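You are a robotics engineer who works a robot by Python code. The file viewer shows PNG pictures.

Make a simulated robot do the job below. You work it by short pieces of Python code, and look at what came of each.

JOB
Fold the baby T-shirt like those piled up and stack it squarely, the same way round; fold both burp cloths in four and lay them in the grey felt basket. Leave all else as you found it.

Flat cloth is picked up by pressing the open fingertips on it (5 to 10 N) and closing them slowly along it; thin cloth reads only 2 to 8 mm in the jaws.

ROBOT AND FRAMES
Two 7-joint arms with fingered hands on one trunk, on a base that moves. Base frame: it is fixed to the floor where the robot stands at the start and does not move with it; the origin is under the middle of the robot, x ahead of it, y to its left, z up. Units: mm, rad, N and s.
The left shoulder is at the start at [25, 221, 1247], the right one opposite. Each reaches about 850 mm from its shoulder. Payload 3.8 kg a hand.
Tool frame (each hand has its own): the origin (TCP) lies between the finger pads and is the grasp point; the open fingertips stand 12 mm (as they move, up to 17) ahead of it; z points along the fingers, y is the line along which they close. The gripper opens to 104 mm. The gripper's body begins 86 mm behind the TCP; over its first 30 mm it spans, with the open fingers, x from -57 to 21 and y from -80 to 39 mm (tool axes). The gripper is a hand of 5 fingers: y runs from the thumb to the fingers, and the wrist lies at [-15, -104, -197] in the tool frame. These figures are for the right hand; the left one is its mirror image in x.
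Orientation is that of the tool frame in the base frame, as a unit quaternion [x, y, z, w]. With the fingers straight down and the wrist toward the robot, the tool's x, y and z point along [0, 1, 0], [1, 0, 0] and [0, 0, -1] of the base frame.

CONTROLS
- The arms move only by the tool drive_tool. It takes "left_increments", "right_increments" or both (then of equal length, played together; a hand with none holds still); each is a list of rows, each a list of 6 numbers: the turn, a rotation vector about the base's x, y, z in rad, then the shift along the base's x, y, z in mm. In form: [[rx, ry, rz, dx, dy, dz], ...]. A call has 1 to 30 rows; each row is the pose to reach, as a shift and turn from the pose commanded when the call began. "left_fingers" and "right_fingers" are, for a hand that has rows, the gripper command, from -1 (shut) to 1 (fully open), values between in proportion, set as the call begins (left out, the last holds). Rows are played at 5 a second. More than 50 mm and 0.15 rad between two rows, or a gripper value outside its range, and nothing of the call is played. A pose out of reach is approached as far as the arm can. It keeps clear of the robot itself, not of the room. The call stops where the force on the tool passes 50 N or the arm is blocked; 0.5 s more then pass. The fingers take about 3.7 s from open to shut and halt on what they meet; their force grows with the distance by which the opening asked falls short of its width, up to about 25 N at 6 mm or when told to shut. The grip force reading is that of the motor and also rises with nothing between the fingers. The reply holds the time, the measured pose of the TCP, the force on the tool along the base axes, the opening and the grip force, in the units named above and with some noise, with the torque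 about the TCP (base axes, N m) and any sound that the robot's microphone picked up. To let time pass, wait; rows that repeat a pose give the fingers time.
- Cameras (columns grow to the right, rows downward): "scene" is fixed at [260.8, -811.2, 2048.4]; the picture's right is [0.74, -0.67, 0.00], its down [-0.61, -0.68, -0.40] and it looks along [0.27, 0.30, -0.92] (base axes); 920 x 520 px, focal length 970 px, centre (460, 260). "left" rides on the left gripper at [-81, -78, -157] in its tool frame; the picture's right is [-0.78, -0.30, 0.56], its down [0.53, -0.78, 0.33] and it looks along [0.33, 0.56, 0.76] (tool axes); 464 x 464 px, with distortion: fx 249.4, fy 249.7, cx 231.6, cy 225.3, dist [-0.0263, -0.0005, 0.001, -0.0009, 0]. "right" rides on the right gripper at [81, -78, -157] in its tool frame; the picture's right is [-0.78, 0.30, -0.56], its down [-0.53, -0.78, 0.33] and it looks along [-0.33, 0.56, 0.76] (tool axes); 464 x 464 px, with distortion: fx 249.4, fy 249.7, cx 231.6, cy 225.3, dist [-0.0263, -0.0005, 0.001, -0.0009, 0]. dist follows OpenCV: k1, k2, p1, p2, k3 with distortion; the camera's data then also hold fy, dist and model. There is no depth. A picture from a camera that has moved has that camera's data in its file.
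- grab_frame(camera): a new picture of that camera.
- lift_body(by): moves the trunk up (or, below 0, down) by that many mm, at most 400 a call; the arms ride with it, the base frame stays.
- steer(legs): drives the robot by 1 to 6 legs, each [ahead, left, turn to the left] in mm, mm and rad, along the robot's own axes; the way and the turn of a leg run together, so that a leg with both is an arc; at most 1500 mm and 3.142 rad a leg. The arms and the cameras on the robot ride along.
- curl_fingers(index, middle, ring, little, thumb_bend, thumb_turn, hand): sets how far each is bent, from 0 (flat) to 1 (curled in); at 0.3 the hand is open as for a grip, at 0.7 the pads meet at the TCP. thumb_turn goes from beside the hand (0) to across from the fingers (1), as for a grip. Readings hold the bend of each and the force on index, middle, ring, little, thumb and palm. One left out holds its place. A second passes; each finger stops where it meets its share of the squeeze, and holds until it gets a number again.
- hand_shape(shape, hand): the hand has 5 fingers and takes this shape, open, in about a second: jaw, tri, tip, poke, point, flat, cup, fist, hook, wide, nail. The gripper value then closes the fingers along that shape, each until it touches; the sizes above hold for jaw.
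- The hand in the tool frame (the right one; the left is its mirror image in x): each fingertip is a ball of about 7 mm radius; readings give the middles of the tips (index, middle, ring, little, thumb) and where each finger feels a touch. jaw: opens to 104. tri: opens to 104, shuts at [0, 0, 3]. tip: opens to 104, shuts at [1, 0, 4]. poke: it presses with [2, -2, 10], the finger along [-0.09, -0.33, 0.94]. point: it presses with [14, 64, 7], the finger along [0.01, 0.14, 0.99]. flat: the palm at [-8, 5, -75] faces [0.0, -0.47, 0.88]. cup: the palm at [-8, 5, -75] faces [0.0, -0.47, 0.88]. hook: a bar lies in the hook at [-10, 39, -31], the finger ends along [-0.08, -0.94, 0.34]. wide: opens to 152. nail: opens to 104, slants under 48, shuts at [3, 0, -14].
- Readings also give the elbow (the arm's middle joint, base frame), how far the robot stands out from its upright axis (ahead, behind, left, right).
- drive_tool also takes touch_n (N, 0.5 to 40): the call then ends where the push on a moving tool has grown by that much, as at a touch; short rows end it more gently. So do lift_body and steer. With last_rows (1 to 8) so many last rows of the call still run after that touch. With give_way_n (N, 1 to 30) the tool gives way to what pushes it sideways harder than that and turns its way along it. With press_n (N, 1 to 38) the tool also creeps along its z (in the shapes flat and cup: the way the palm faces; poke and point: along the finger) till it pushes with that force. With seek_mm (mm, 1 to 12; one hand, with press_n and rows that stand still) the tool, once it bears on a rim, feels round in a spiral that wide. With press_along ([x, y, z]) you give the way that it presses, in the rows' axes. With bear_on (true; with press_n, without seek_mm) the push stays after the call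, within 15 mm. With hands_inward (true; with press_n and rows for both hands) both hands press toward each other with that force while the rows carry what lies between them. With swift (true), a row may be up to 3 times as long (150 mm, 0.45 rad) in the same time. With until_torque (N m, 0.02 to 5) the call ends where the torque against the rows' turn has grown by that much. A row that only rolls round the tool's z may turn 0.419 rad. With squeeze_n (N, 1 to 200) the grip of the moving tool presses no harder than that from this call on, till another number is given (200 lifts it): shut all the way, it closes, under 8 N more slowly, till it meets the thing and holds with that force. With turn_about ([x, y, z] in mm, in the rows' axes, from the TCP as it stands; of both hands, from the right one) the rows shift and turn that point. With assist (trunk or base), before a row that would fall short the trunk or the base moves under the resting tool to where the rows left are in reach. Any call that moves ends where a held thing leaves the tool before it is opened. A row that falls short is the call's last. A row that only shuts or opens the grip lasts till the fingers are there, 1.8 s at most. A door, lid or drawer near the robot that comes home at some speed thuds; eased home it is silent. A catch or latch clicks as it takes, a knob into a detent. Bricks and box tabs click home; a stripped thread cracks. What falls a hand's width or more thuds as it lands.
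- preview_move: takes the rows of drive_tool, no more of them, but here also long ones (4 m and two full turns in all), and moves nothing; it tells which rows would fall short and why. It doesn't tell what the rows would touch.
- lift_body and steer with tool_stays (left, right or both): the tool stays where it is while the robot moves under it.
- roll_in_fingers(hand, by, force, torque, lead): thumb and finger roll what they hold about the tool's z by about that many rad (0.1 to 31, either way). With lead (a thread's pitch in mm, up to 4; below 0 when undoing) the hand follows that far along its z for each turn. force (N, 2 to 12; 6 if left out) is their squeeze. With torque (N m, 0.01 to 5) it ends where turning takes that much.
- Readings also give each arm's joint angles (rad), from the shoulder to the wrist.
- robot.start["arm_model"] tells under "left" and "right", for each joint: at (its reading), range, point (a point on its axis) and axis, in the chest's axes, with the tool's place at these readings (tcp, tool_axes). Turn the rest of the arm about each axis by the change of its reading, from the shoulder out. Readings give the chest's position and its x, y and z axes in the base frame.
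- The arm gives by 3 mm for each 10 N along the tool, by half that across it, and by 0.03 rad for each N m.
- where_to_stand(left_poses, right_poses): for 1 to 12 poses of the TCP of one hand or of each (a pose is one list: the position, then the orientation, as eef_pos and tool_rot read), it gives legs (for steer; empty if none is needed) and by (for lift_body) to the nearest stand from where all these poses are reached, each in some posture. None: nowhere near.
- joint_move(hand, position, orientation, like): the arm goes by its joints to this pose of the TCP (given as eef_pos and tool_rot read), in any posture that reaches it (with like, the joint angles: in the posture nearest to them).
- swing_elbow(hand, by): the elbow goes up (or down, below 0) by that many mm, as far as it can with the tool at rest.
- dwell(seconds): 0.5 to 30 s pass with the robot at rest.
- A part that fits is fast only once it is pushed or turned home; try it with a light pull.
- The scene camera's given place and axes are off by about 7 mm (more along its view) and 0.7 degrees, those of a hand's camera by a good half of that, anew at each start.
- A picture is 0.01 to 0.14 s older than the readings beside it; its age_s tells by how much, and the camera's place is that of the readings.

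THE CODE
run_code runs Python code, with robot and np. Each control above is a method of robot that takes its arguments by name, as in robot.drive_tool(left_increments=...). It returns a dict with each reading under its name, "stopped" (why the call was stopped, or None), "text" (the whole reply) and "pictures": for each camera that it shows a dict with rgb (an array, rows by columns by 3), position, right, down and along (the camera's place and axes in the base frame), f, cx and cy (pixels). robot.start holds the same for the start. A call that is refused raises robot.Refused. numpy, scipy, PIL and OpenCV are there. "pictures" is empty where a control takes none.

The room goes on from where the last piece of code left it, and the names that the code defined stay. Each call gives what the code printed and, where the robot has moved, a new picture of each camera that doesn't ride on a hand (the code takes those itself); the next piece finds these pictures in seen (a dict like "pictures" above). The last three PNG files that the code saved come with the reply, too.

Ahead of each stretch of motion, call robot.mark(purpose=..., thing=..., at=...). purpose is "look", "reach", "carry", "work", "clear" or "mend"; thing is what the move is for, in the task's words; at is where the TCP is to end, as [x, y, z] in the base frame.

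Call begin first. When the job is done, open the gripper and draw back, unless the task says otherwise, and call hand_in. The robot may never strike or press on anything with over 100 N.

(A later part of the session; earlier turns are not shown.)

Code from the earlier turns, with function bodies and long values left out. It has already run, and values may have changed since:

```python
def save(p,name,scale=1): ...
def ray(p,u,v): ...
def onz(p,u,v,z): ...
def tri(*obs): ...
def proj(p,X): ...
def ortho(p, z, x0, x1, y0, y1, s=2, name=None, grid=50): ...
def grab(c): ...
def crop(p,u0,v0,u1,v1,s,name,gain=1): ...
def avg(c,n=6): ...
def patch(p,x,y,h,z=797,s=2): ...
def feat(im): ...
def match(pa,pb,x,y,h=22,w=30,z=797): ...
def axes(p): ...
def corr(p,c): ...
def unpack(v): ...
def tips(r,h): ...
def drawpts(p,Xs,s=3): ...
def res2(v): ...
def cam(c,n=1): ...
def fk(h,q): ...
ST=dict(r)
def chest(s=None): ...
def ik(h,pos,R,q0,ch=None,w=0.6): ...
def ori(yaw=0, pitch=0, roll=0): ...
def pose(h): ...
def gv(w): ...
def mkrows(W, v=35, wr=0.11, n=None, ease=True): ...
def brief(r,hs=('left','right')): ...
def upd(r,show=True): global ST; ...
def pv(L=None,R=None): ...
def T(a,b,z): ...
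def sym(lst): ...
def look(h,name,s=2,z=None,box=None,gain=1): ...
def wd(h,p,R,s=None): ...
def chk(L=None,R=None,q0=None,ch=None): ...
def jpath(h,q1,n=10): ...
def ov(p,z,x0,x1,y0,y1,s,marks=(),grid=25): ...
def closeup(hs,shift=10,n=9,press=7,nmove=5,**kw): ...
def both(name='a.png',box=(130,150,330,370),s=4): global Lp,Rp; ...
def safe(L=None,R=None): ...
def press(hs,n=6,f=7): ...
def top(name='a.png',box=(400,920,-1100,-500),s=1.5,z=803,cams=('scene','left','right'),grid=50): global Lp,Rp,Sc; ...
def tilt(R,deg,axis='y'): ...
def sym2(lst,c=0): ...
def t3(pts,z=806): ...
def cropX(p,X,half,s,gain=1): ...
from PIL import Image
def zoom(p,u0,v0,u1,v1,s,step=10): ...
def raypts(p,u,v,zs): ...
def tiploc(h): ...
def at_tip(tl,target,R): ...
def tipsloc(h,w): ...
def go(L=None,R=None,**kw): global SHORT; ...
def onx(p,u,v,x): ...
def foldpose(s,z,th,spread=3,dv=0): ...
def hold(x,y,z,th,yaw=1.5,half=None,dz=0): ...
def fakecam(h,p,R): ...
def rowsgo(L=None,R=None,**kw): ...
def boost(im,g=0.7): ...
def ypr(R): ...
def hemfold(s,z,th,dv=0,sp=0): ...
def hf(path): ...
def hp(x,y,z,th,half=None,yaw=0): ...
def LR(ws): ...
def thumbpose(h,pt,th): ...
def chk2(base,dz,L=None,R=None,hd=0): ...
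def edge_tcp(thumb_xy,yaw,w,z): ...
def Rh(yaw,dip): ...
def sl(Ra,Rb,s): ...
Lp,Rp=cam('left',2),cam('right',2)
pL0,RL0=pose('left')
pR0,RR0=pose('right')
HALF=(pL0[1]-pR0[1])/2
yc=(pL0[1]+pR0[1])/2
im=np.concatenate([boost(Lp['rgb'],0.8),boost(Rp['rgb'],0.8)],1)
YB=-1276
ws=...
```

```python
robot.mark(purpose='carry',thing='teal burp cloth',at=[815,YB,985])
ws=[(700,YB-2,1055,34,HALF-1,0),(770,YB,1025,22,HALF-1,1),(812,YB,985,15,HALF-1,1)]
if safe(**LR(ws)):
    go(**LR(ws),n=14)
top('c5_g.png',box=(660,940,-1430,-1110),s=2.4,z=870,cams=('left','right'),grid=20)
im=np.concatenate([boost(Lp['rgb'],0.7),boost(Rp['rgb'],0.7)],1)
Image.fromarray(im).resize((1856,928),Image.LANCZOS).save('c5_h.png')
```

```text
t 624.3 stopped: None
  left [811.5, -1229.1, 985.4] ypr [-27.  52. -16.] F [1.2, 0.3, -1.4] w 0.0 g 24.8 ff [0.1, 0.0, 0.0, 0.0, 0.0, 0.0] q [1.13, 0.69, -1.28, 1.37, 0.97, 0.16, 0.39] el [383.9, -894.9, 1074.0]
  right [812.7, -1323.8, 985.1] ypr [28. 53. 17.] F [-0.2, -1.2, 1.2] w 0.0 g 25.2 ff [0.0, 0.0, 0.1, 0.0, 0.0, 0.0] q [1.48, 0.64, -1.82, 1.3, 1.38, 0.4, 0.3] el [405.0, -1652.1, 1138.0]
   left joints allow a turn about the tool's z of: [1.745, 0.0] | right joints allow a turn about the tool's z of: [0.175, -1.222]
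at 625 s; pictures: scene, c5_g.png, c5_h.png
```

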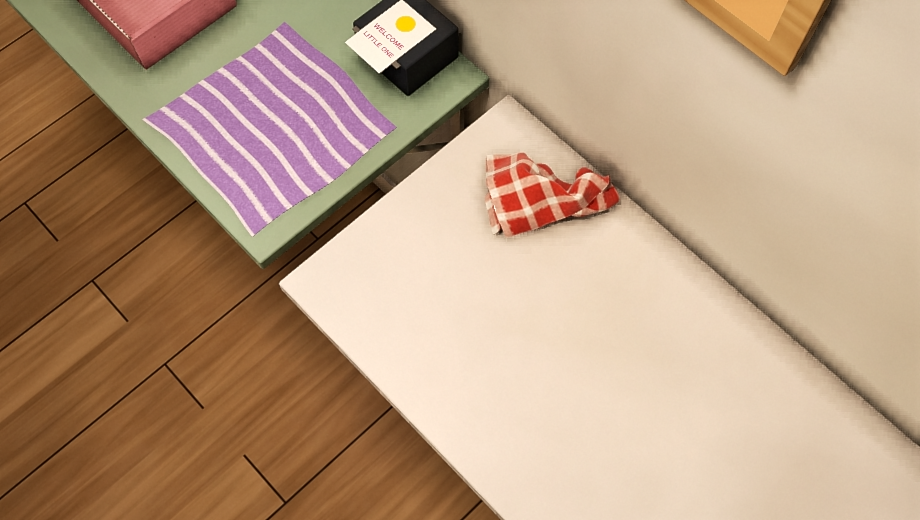

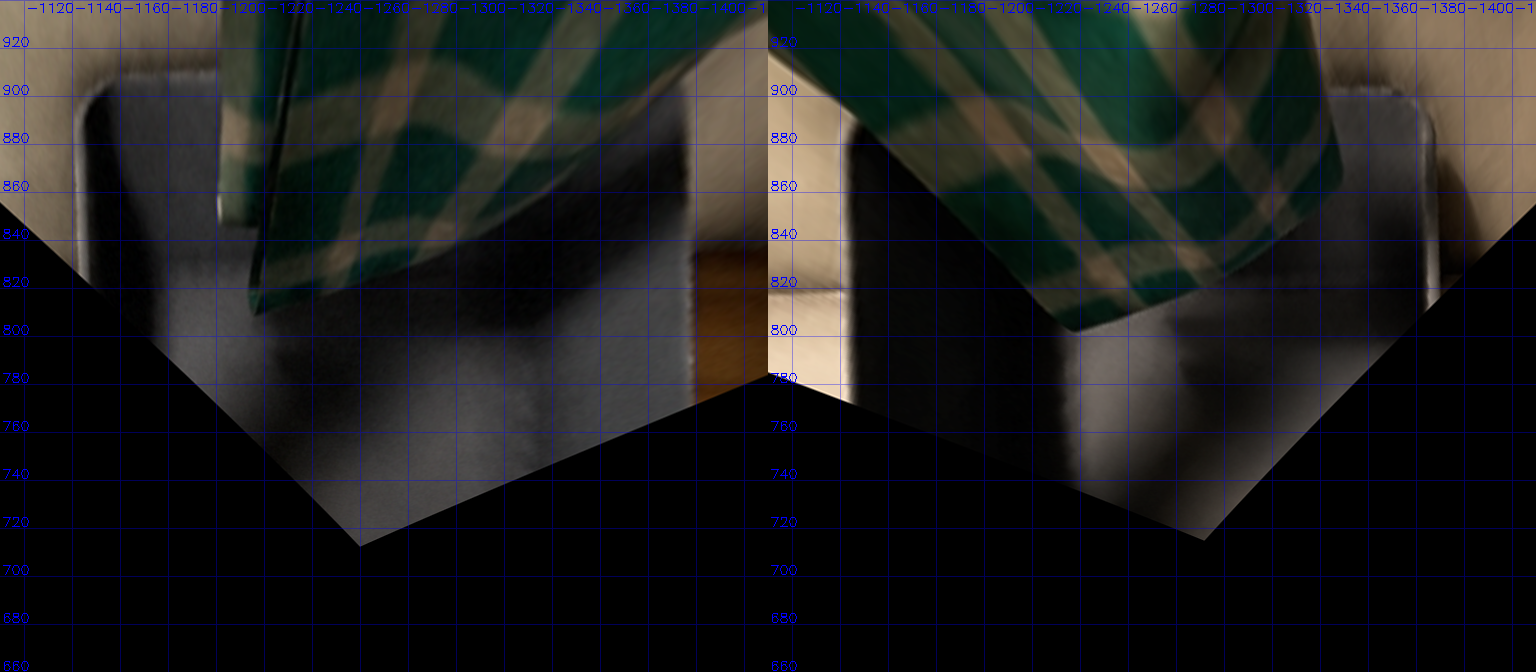

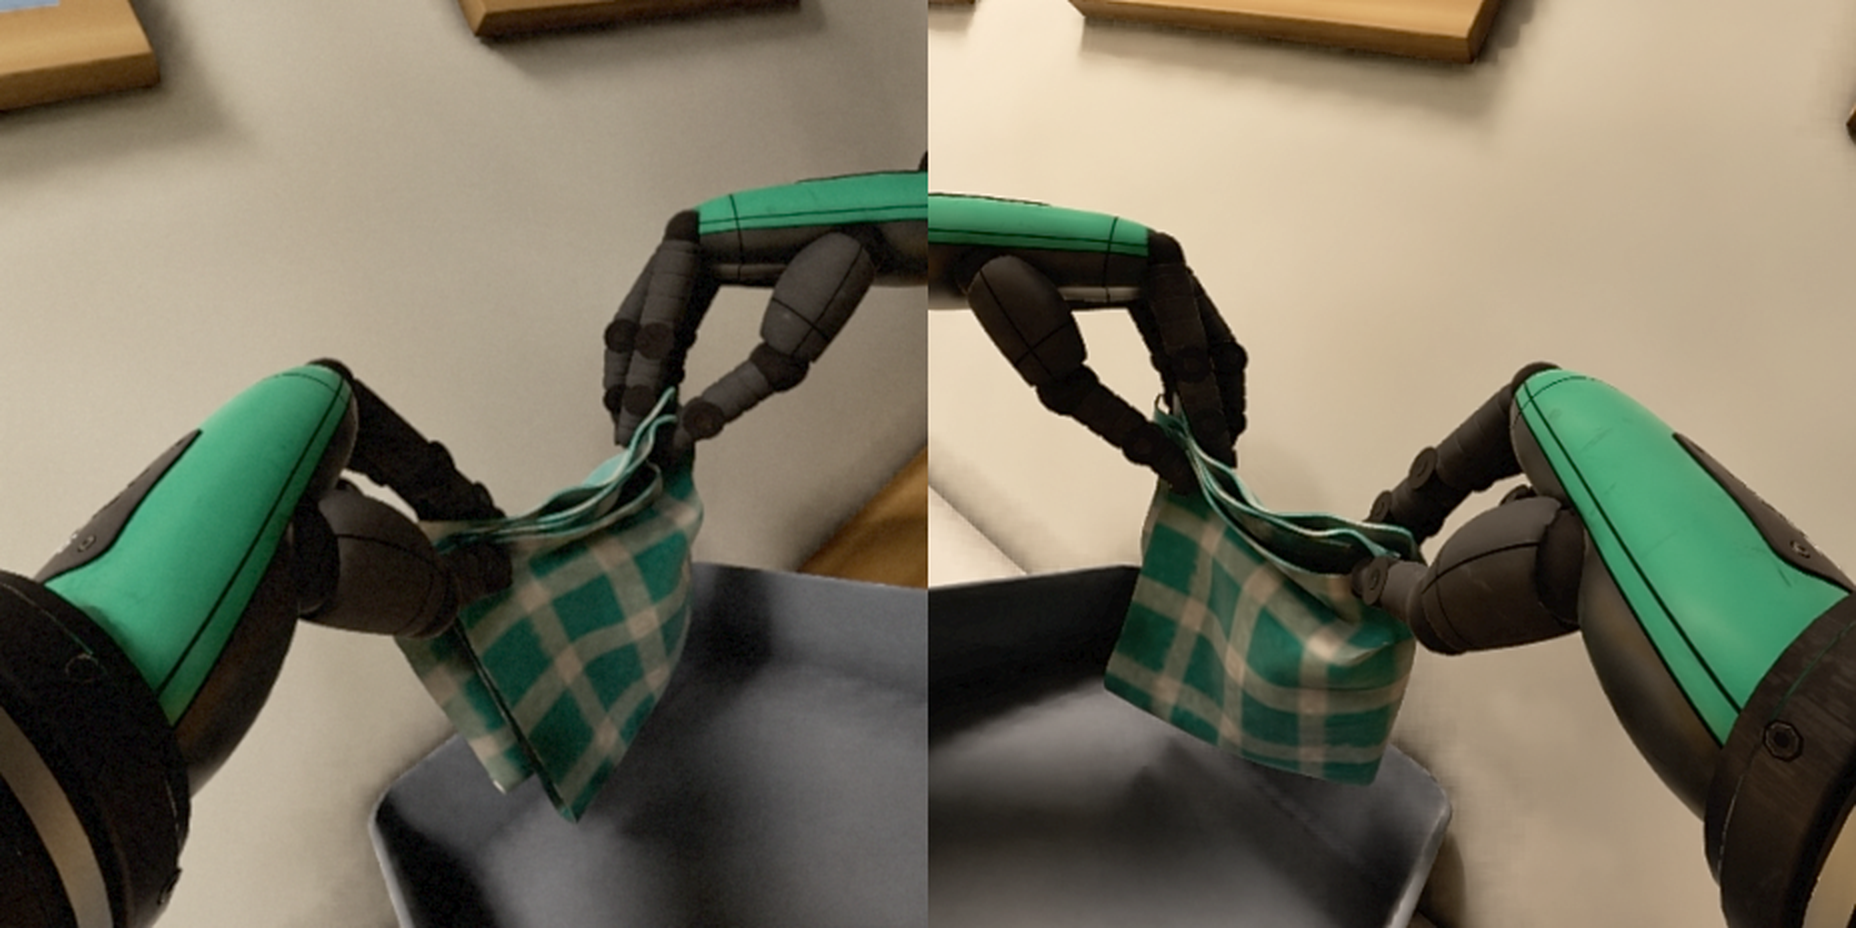

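```python
print('bot L',tri((Lp,288,411),(Rp,89,343)),'bot R',tri((Lp,341,325),(Rp,223,392)))
print('cross',tri((Lp,285,333),(Rp,131,309)),tri((Lp,300,365),(Rp,119,343)))
print('far-left rim corner',tri((Lp,188,403),(Rp,100,283)),'far-right',tri((Lp,355,282),(Rp,258,400)))
print([onz(Lp,252,396,z).round() for z in (850,865,880)])
print(Lp['position'],Rp['position'])
print(tips(ST,'left').round(),tips(ST,'right').round())
```

```text
bot L (array([  824. , -1219.9,   853. ]), [2.2, 2.2]) bot R (array([  894.4, -1346.3,   842.1]), [7.8, 7.8])
cross (array([  825.5, -1248.4,   909.4]), [3.0, 3.0]) (array([  828.6, -1249.8,   873.4]), [3.7, 3.7])
far-left rim corner (array([  879.6, -1149.6,   876.7]), [4.4, 4.4]) far-right (array([  877.1, -1382. ,   878.8]), [0.3, 0.3])
[array([  874., -1205.,   850.]), array([  854., -1202.,   865.]), array([  834., -1200.,   880.])]
[  633.1472 -1174.2784  1031.3052] [  636.3769 -1382.8428  1030.1603]
[[  812. -1238.   987.]
 [  823. -1227.   984.]
 [  829. -1208.   981.]
 [  833. -1190.   987.]
 [  807. -1229.   974.]] [[  812. -1316.   987.]
 [  822. -1324.   985.]
 [  831. -1344.   980.]
 [  835. -1361.   986.]
 [  808. -1325.   975.]]
at 625 s; pictures: none, as the robot has not moved
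```

```python
YB=-1272
robot.mark(purpose='carry',thing='teal burp cloth',at=[752,YB,850])
ws=[(828,YB,966,15,HALF-1,-15),(829,YB,938,16,HALF-1,-16),(806,YB,910,32,HALF,-10),(776,YB,880,52,HALF,-3),(753,YB,851,70,HALF,1)]
if safe(**LR(ws)):
    go(**LR(ws),n=19)
print(tips(ST,'left').round(),tips(ST,'right').round())
top('c5_i.png',box=(660,940,-1430,-1110),s=2.4,z=812,cams=('left','right'),grid=20)
im=np.concatenate([boost(Lp['rgb'],0.6),boost(Rp['rgb'],0.6)],1)
Image.fromarray(im).resize((1856,928),Image.LANCZOS).save('c5_j.png')
```

```text
t 628.9 stopped: None
  left [752.5, -1225.2, 855.2] ypr [-16.   1. -38.] F [3.2, -5.2, 5.2] w 0.0 g 24.9 ff [0.0, 0.0, 0.0, 6.9, 0.0, 0.0] q [1.79, 0.37, -2.52, 1.14, 0.63, 0.37, 2.15] el [448.0, -969.9, 1202.9]
  right [754.8, -1317.4, 857.6] ypr [18.  2. 38.] F [1.3, 6.5, 10.8] w 0.0 g 25.2 ff [0.0, 0.0, 0.0, 11.3, 0.0, 0.0] q [1.46, 0.49, -1.83, 1.05, 2.43, -0.44, -0.18] el [422.0, -1615.2, 1129.1]
   left joints allow a turn about the tool's z of: [0.698, -0.175] | right joints allow a turn about the tool's z of: [1.571, -0.524]
!! right ended 7.3 mm from its aim: time: 628.9
left_eef_pos: [752.5, -1225.2, 855.2]
left_tool_rot: [0.757, 0.566, -0.254, 0.205]
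left_ft_force: [3.2, -5.2, 5.2]
left_moment: [0.56, -0.21, -0.32]
left_width: 0.0
left_grasp_force: 24.9
left_shape: jaw
left_bend: [0.68, 0.7, 0.72, 0.72, 0.7, 1.0]
left_finger forces: [0.0, 0.0, 0.0, 6.9, 0.0, 0.0]
left_fingertips: [[-7.3, 4.7, 4.9], [11.9, 4.0, 5.1], [28.1, 0.0, -0.1], [42.3, 1.4, -11.7], [0.9, -11.6, 3.
[[  755. -1235.   856.]
 [  758. -1220.   844.]
 [  759. -1204.   838.]
 [  765. -1187.   838.]
 [  741. -1223.   852.]] [[  755. -1310.   858.]
 [  760. -1318.   850.]
 [  762. -1338.   841.]
 [  769. -1353.   844.]
 [  744. -1319.   855.]]
at 629 s; pictures: scene, c5_i.png, c5_j.png
```

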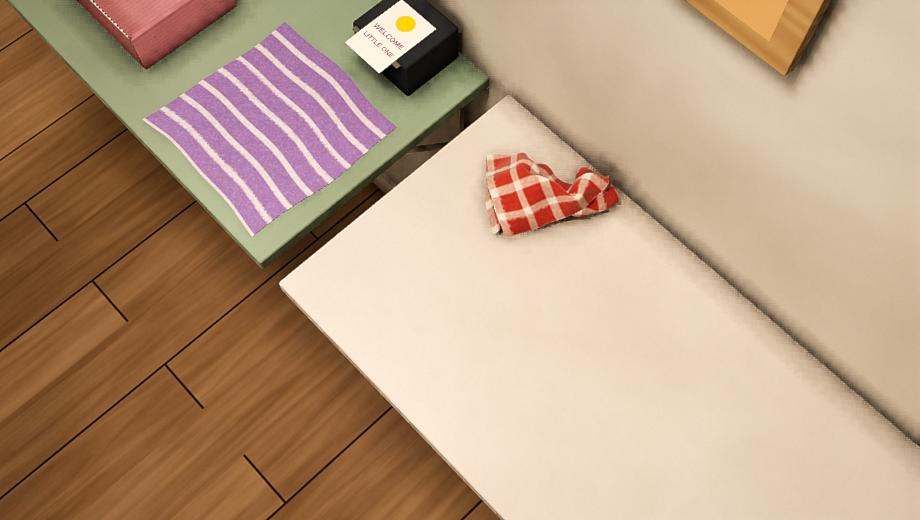

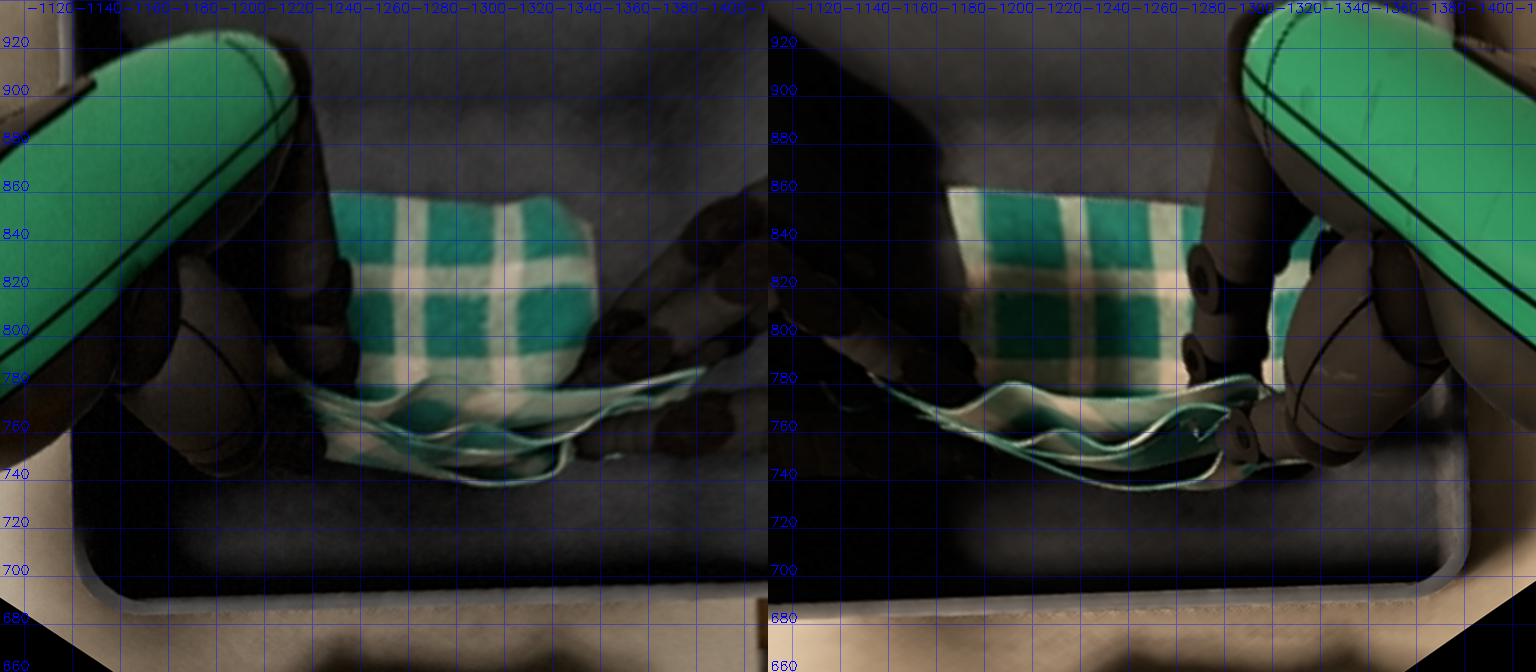

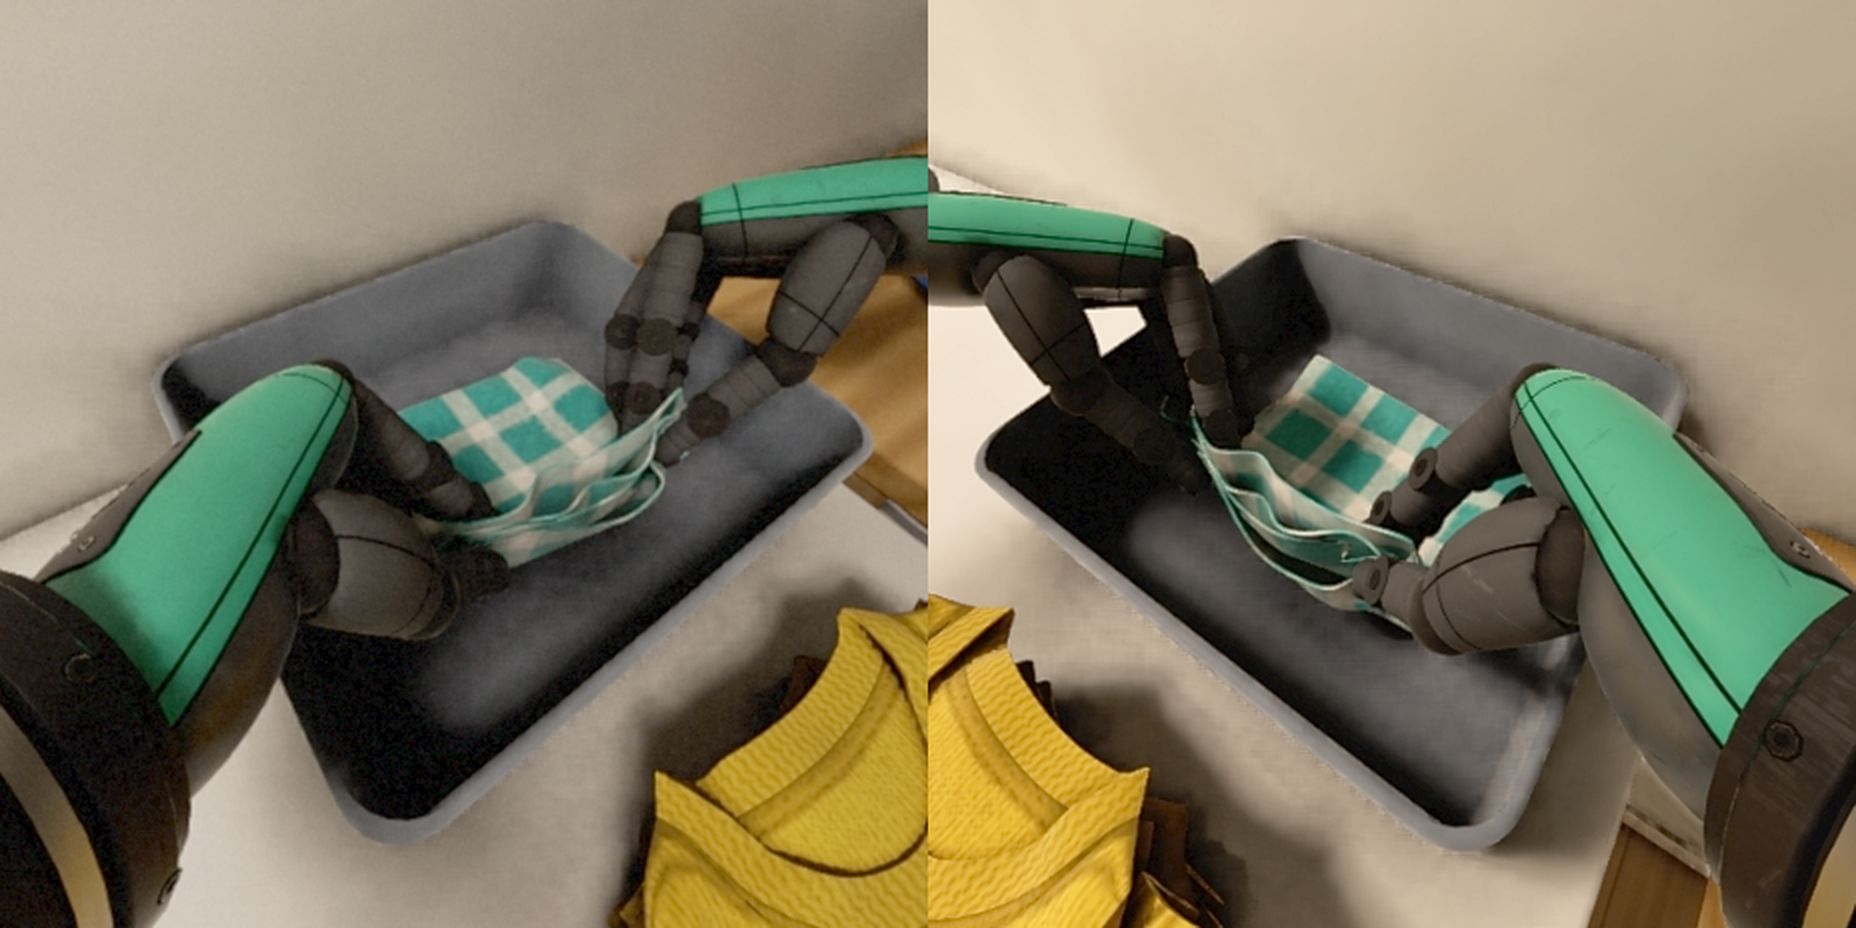

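```python
robot.mark(purpose='clear',thing='teal burp cloth',at=[730,YB,940])
ws=[(751,YB,862,69,HALF-1,1),(745,YB,868,69,HALF-1,1),(733,YB,890,70,HALF-1,1),(728,YB,940,72,HALF+6,1)]
if safe(**LR(ws)):
    rows=mkrows(dict(left=LR(ws)['L'],right=LR(ws)['R']),n=11)
    rows={k:[v[0]]+[v[1]]*2+v[2:] for k,v in rows.items()}
    upd(robot.drive_tool(**rows,left_fingers=gv(26),right_fingers=gv(26)))
top('c5_k.png',box=(660,940,-1430,-1110),s=2.4,z=815,cams=('left','right'),grid=20)
im=np.concatenate([boost(Lp['rgb'],0.6),boost(Rp['rgb'],0.6)],1)
Image.fromarray(im).resize((1856,928),Image.LANCZOS).save('c5_l.png')
```

```text
t 631.9 stopped: None
  left [726.2, -1216.3, 935.7] ypr [-15.  -1. -40.] F [0.3, -1.2, -1.2] w 27.8 g 0.0 ff [0.0, 0.1, 0.1, 0.1, 0.1, 0.0] q [2.06, 0.5, -2.56, 1.42, 0.41, 0.33, 2.44] el [422.9, -933.9, 1268.0]
  right [727.6, -1328.8, 934.2] ypr [17. -2. 41.] F [0.2, 0.5, -0.9] w 27.0 g 0.1 ff [0.1, 0.0, 0.0, 0.0, 0.1, 0.1] q [1.69, 0.65, -1.95, 1.34, 2.38, -0.45, 0.1] el [408.1, -1656.0, 1186.8]
   left joints allow a turn about the tool's z of: [1.222, 0.0] | right joints allow a turn about the tool's z of: [1.745, -1.047]
at 632 s; pictures: scene, c5_k.png, c5_l.png
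```

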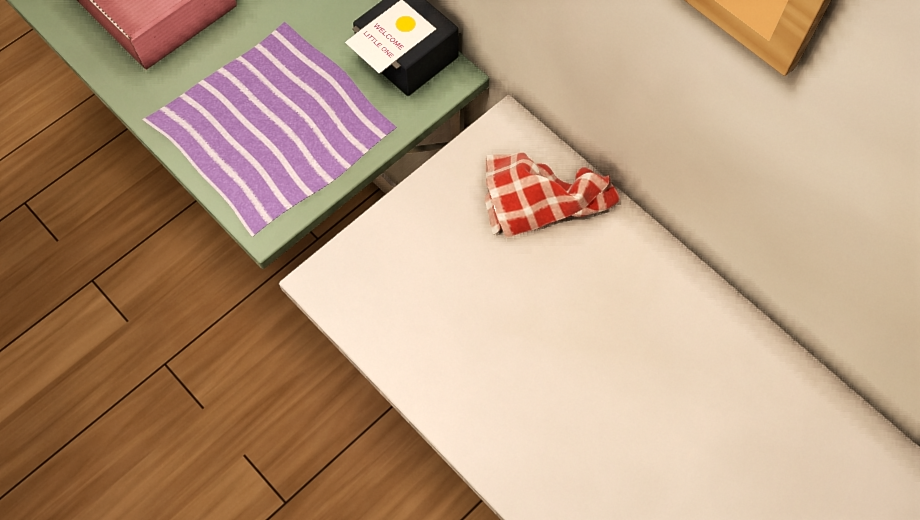

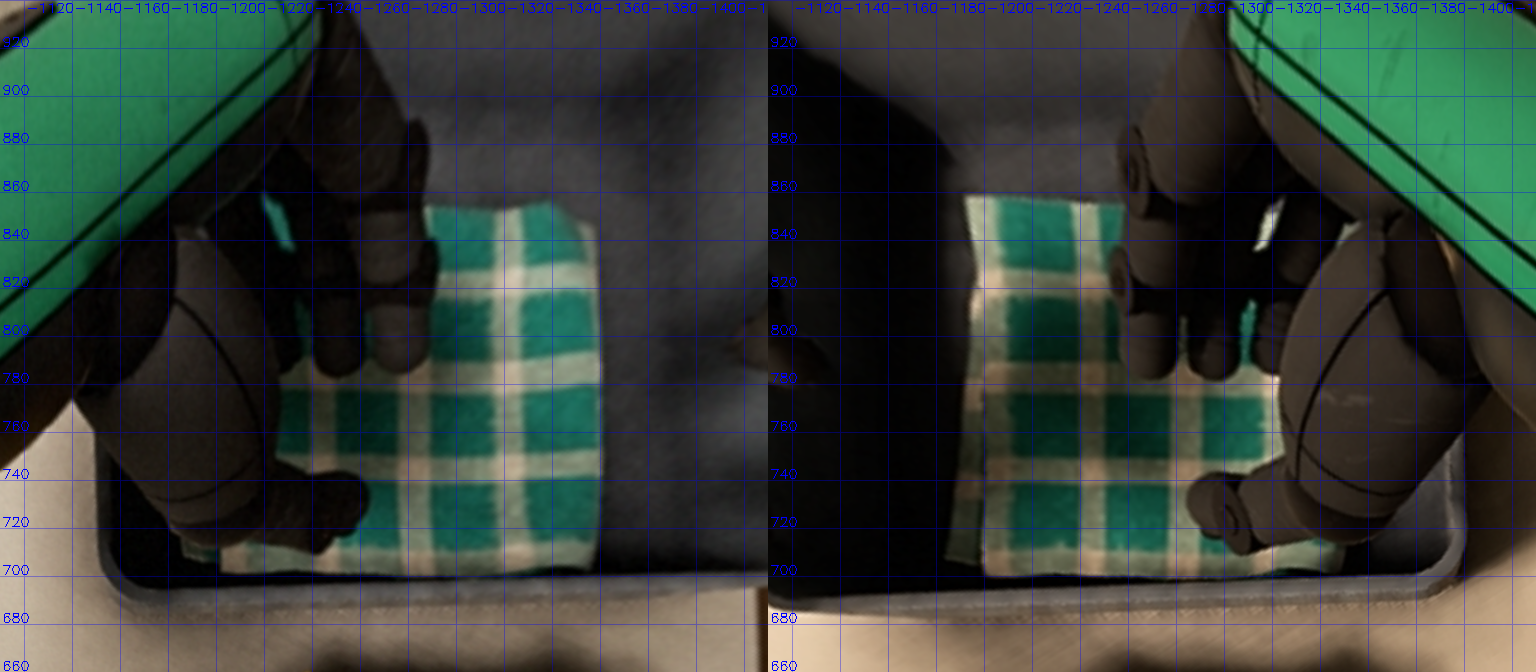

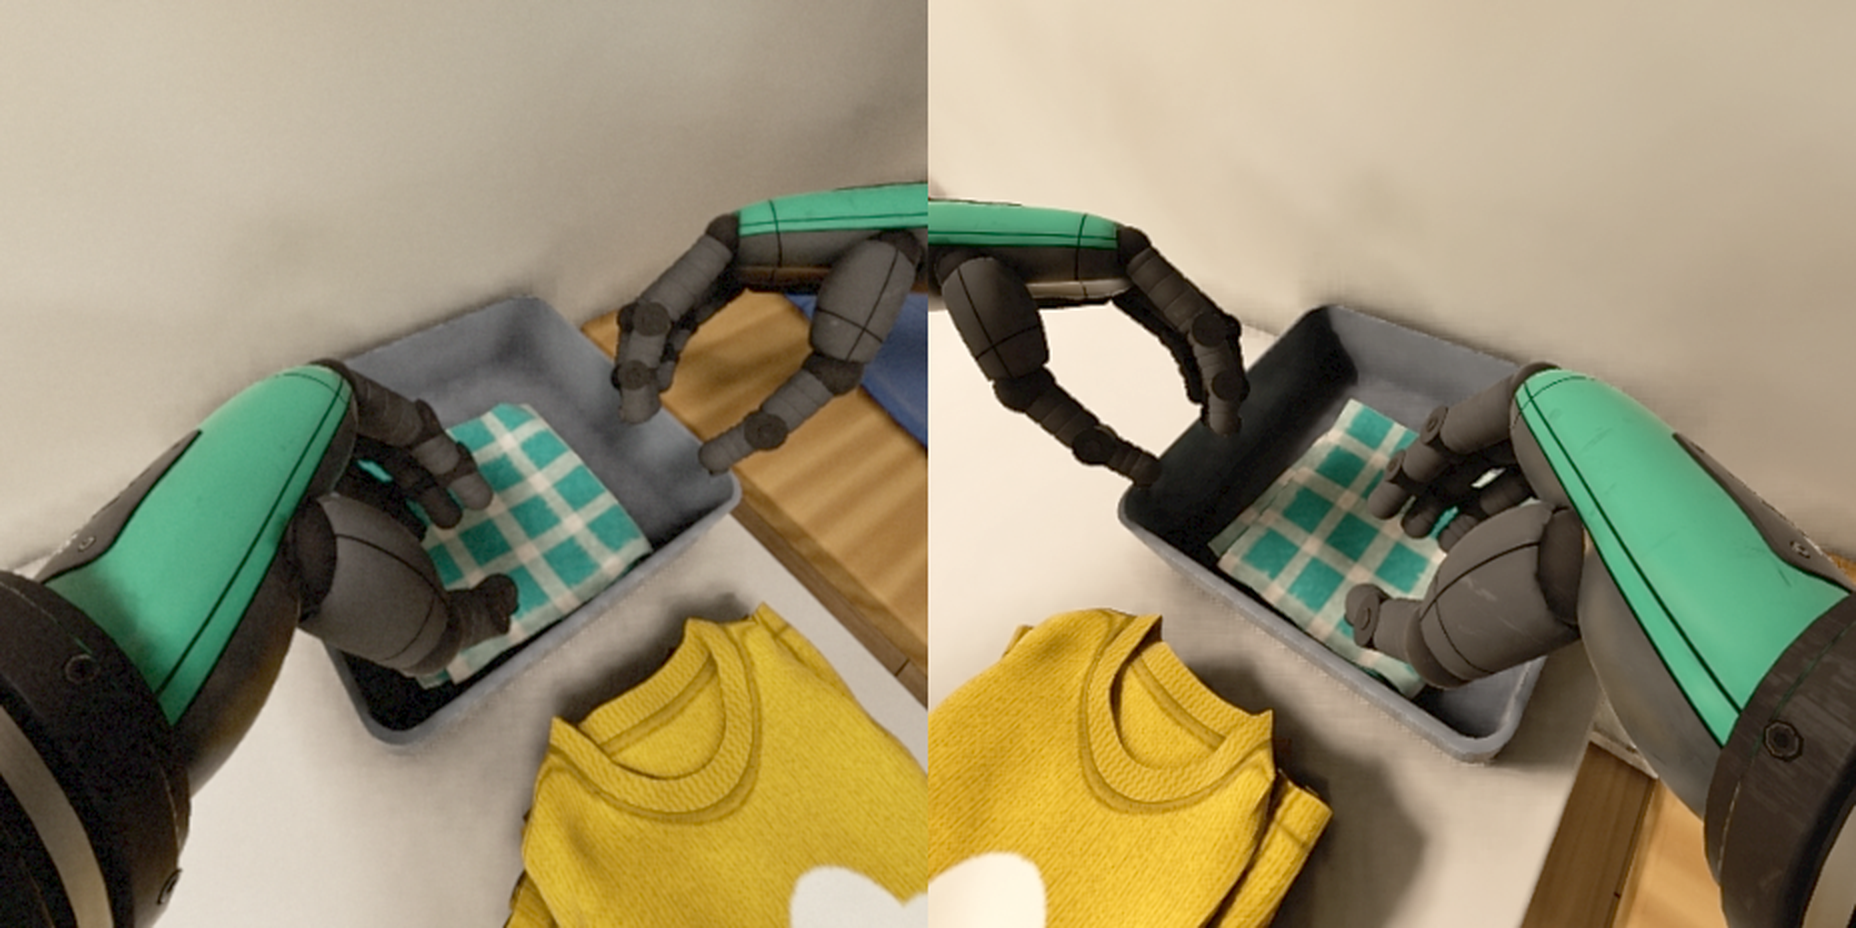

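```python
tL=np.array([670,-1060,985.]); RtL=ori(-40,0)
q1,e,el=ik('left',tL,RtL,np.array([1.3,0.9,-1.4,1.6,1.2,-0.9,0.2]))
print(q1.round(2),e,el)
jpath('left',q1)
_=chk(R=[((700,-1335,975),ori(18,0,32)),((620,-1320,985),ori(30,0,0))])
pv(R=[((700,-1335,975),ori(18,0,32)),((620,-1320,985),ori(30,0,0))])
```

```text
[ 1.32  1.11 -1.18  1.77  1.48 -1.04 -0.06] 0.0022441501804948347 [ 321. -809. 1149.]
0.0 [  726. -1216.   936.] z_tool [-0.18 -0.62 -0.76] el [ 423. -934. 1268.]
0.1 [  739. -1232.   943.] z_tool [-0.07 -0.64 -0.77] el [ 421. -921. 1250.]
0.2 [  752. -1236.   950.] z_tool [ 0.04 -0.63 -0.78] el [ 418. -908. 1232.]
0.3 [  762. -1229.   955.] z_tool [ 0.13 -0.58 -0.8 ] el [ 412. -895. 1216.]
0.4 [  767. -1214.   958.] z_tool [ 0.18 -0.52 -0.84] el [ 404. -882. 1201.]
0.5 [  765. -1193.   960.] z_tool [ 0.19 -0.43 -0.88] el [ 394. -869. 1187.]
0.6 [  757. -1168.   960.] z_tool [ 0.17 -0.34 -0.92] el [ 382. -856. 1176.]
0.7 [  743. -1141.   962.] z_tool [ 0.13 -0.25 -0.96] el [ 369. -843. 1166.]
0.8 [  723. -1114.   966.] z_tool [ 0.08 -0.16 -0.98] el [ 354. -831. 1158.]
0.9 [  698. -1087.   974.] z_tool [ 0.03 -0.08 -1.  ] el [ 338. -820. 1153.]
1.0 [  670. -1060.   985.] z_tool [-0.  0. -1.] el [ 321. -809. 1149.]
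r [  700 -1335   975] d 480 [ 1.52  0.79 -1.53  1.58  1.64 -0.69  0.57] 0.0 [  383. -1687.  1158.]
r [  620 -1320   985] d 393 [ 1.56  0.75 -1.48  1.97  1.08 -1.12  0.77] 0.0 [  390. -1680.  1170.]
every row is in reach
right fingertips at the last pose, as now bent (base frame): [[635.0, -1306.0, 980.0], [643.0, -1320.0, 980.0], [651.0, -1334.0, 984.0], [661.0, -1346.0, 997.0], [602.0, -1331.0, 981.0]]
at 632 s; pictures: scene
```

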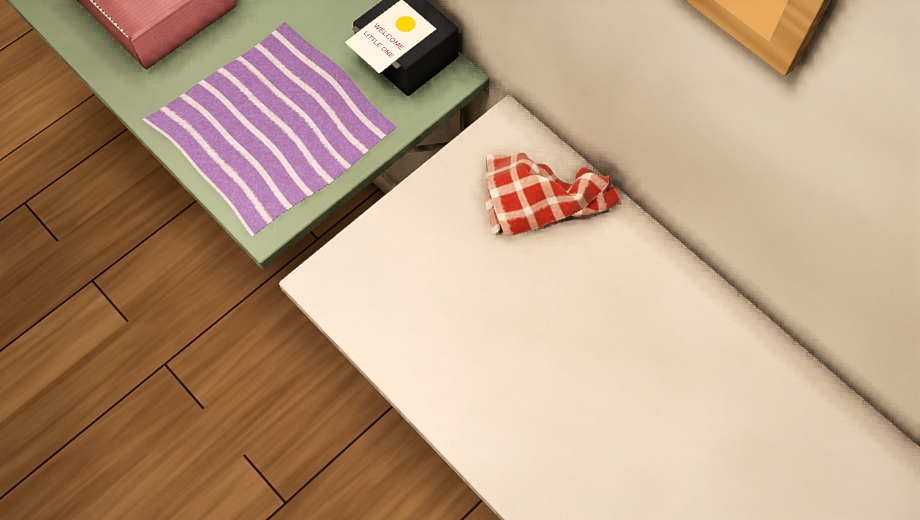

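```python
robot.mark(purpose='clear',thing='teal burp cloth',at=[630,-1330,975])
go(R=[((700,-1345,970),ori(20,0,30)),((630,-1330,975),ori(30,0,0))],n=8,show=False)
upd(robot.joint_move(hand='left',position=[670,-1060,975],orientation=RtL.as_quat().tolist(),like=q1.tolist()))
robot.mark(purpose='reach',thing='red burp cloth',at=[675,-270,975])
upd(robot.steer(legs=[[-12,785,0.017]]))
print(ST['robot x, y, heading'])
top('c5_m.png',box=(660,900,-510,-250),s=2.4,z=808,grid=20)
im=np.concatenate([boost(Lp['rgb'],0.8),boost(Rp['rgb'],0.8)],1)
Image.fromarray(im).resize((1856,928),Image.LANCZOS).save('c5_n.png')
```

```text
t 637.1 stopped: None
  left [669.5, -1060.2, 975.2] ypr [-40.  -0.   0.] F [0.2, -0.1, -0.2] w 27.8 g 0.1 ff [0.0, 0.0, 0.1, 0.0, 0.0, 0.1] q [1.34, 1.12, -1.23, 1.78, 1.47, -1.0, -0.06] el [320.1, -808.0, 1152.2]
  right [630.4, -1330.6, 974.1] ypr [30.  0.  0.] F [0.3, -0.1, 0.3] w 27.0 g 0.0 ff [0.0, 0.0, 0.0, 0.1, 0.0, 0.0] q [2.24, 0.58, -2.29, 1.94, 1.32, -0.6, 0.98] el [384.0, -1643.9, 1315.2]
t 642.1 stopped: None
  left [654.4, -270.6, 975.2] ypr [-38.  -0.   0.] F [0.2, 0.0, 0.1] w 27.8 g 0.1 ff [0.0, 0.0, 0.0, 0.0, 0.0, 0.1] q [1.34, 1.11, -1.23, 1.78, 1.47, -1.0, -0.06] el [299.0, -27.1, 1152.0]
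  right [621.1, -542.1, 974.2] ypr [31.  0.  0.] F [0.2, -0.2, 0.2] w 27.0 g 0.1 ff [0.0, 0.0, 0.1, 0.0, 0.0, 0.1] q [2.24, 0.58, -2.29, 1.94, 1.32, -0.6, 0.98] el [382.0, -860.3, 1315.1]
[119.5, -497.4, 0.005]
at 642 s; pictures: scene, c5_m.png, c5_n.png
```

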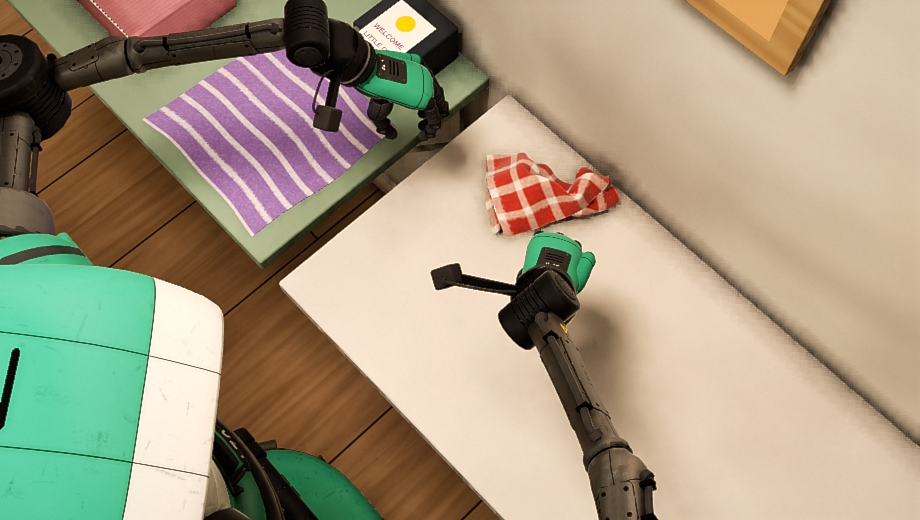

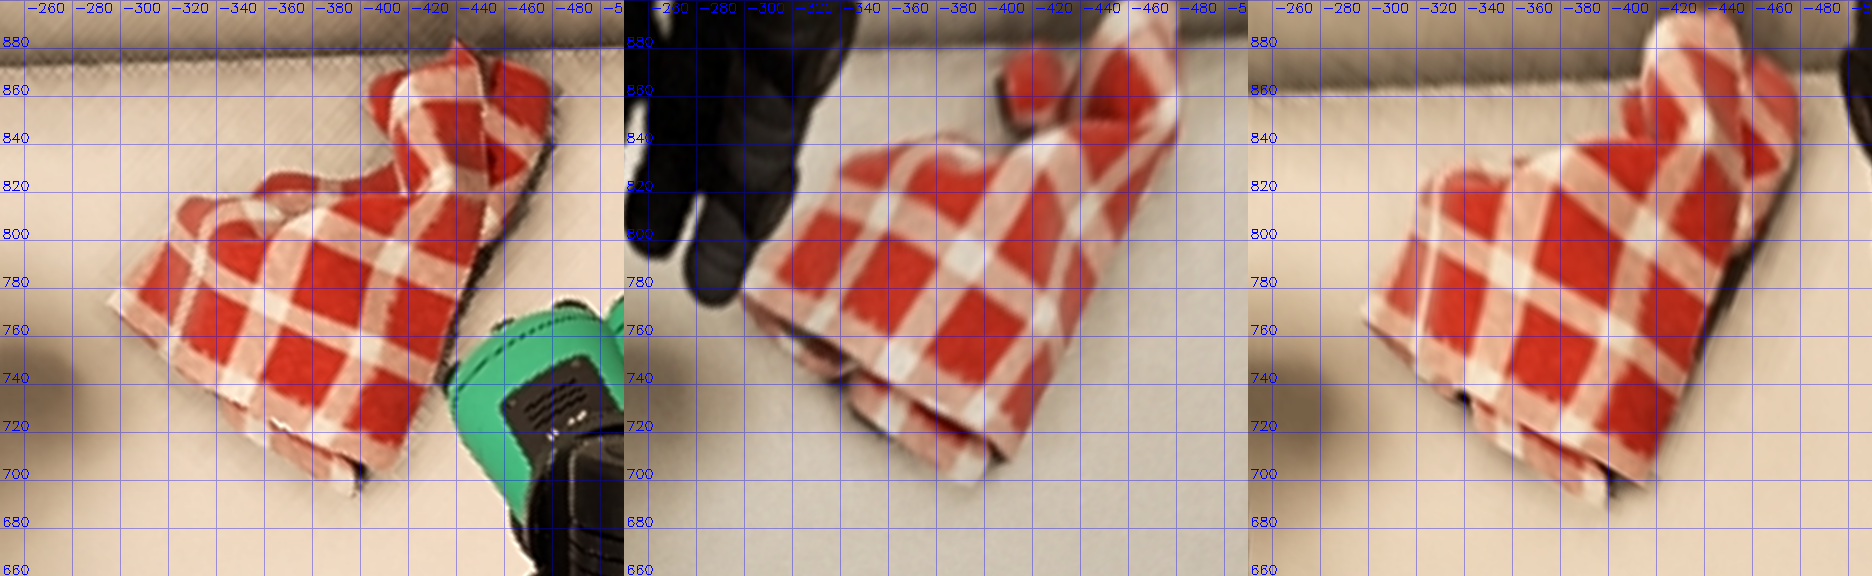

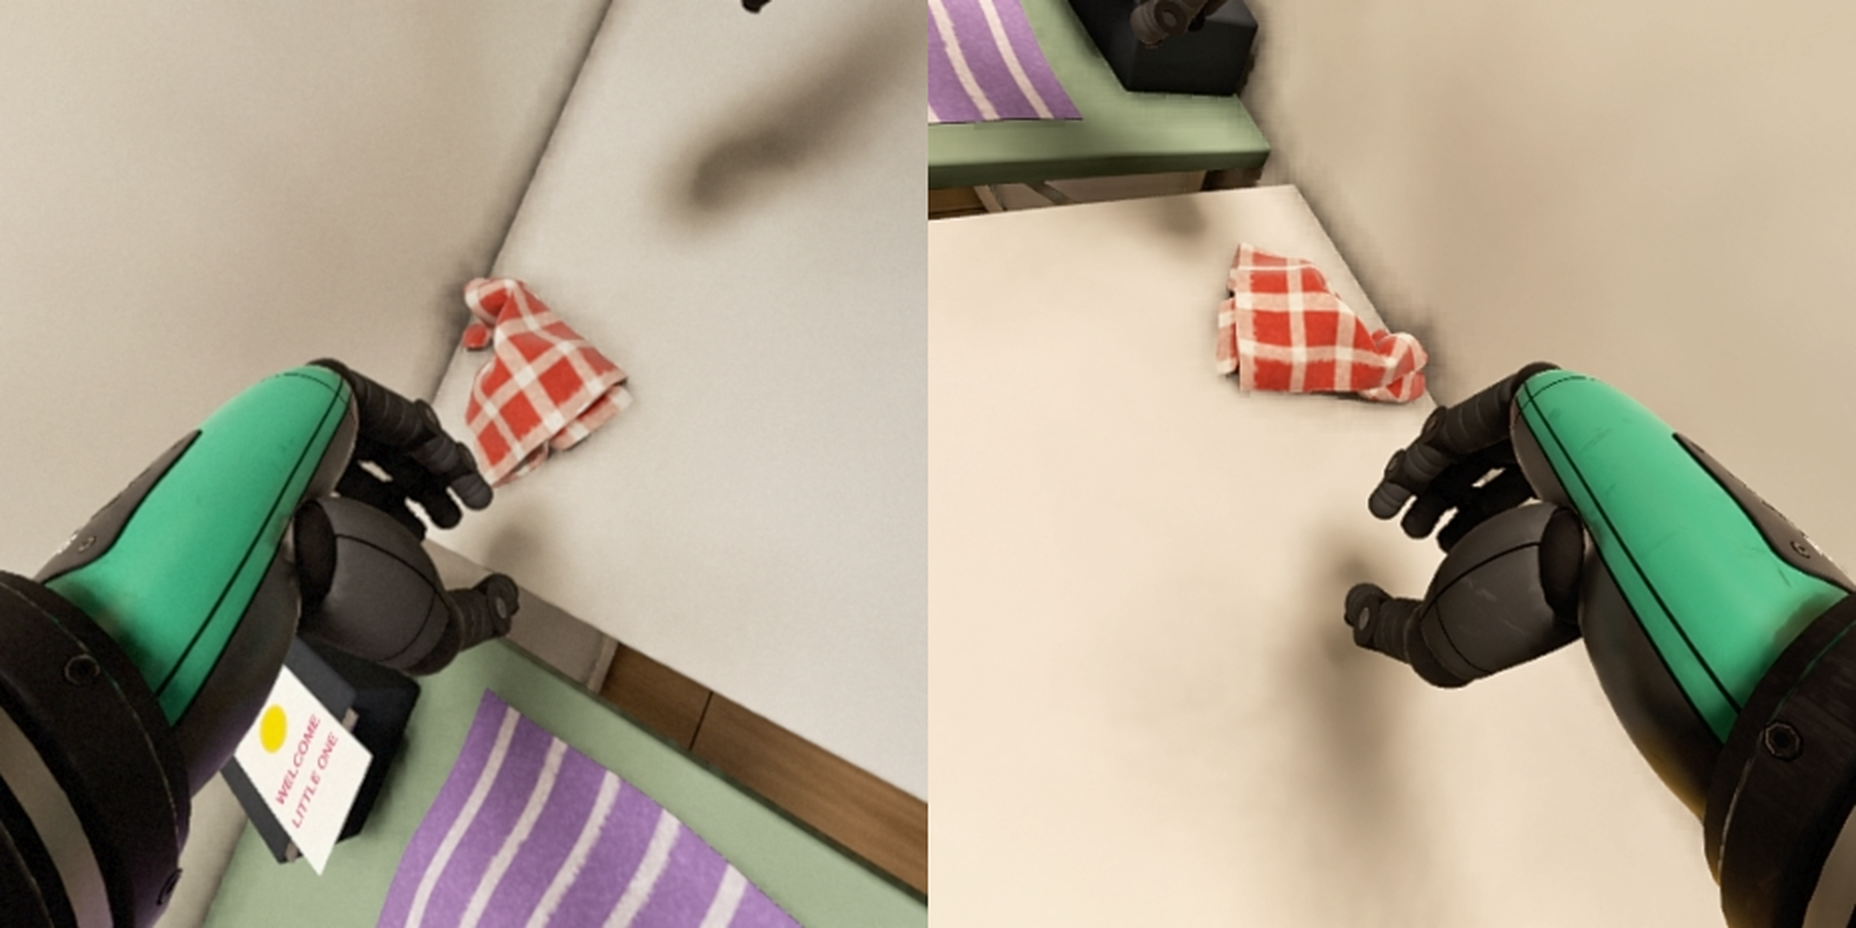

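```python
robot.mark(purpose='reach',thing='red burp cloth',at=[738,-268,850])
L=[((700,-268,905),ori(-40,10)),((738,-268,850),ori(-42,18))]
if safe(L): go(L=L,n=8)
Sc,Lp,Rp=cam('scene',4),cam('left',6),cam('right',4)
Image.fromarray(zoom(dict(Lp,rgb=boost(Lp['rgb'],0.8)),170,120,370,310,6)).save('c5_o.png')
Image.fromarray(zoom(dict(Rp,rgb=boost(Rp['rgb'],0.9)),120,100,260,215,8)).save('c5_p.png')
```

```text
t 644.1 stopped: None
  left [738.1, -267.0, 849.9] ypr [-42.  18.  -0.] F [0.7, 0.2, -0.7] w 27.8 g 0.1 ff [0.0, 0.0, 0.0, 0.1, 0.0, 0.0] q [1.0, 0.89, -1.11, 1.31, 1.82, -0.56, -0.77] el [318.0, -66.0, 1076.0]
  right [621.6, -541.3, 974.2] ypr [31.  0.  0.] F [0.4, 0.1, 0.1] w 27.0 g 0.1 ff [0.0, 0.0, 0.0, 0.1, 0.0, 0.0] q [2.24, 0.58, -2.29, 1.94, 1.32, -0.6, 0.98] el [382.0, -860.3, 1315.1]
   left joints allow a turn about the tool's z of: [1.047, 0.0]
at 644 s; pictures: scene, c5_o.png, c5_p.png
```

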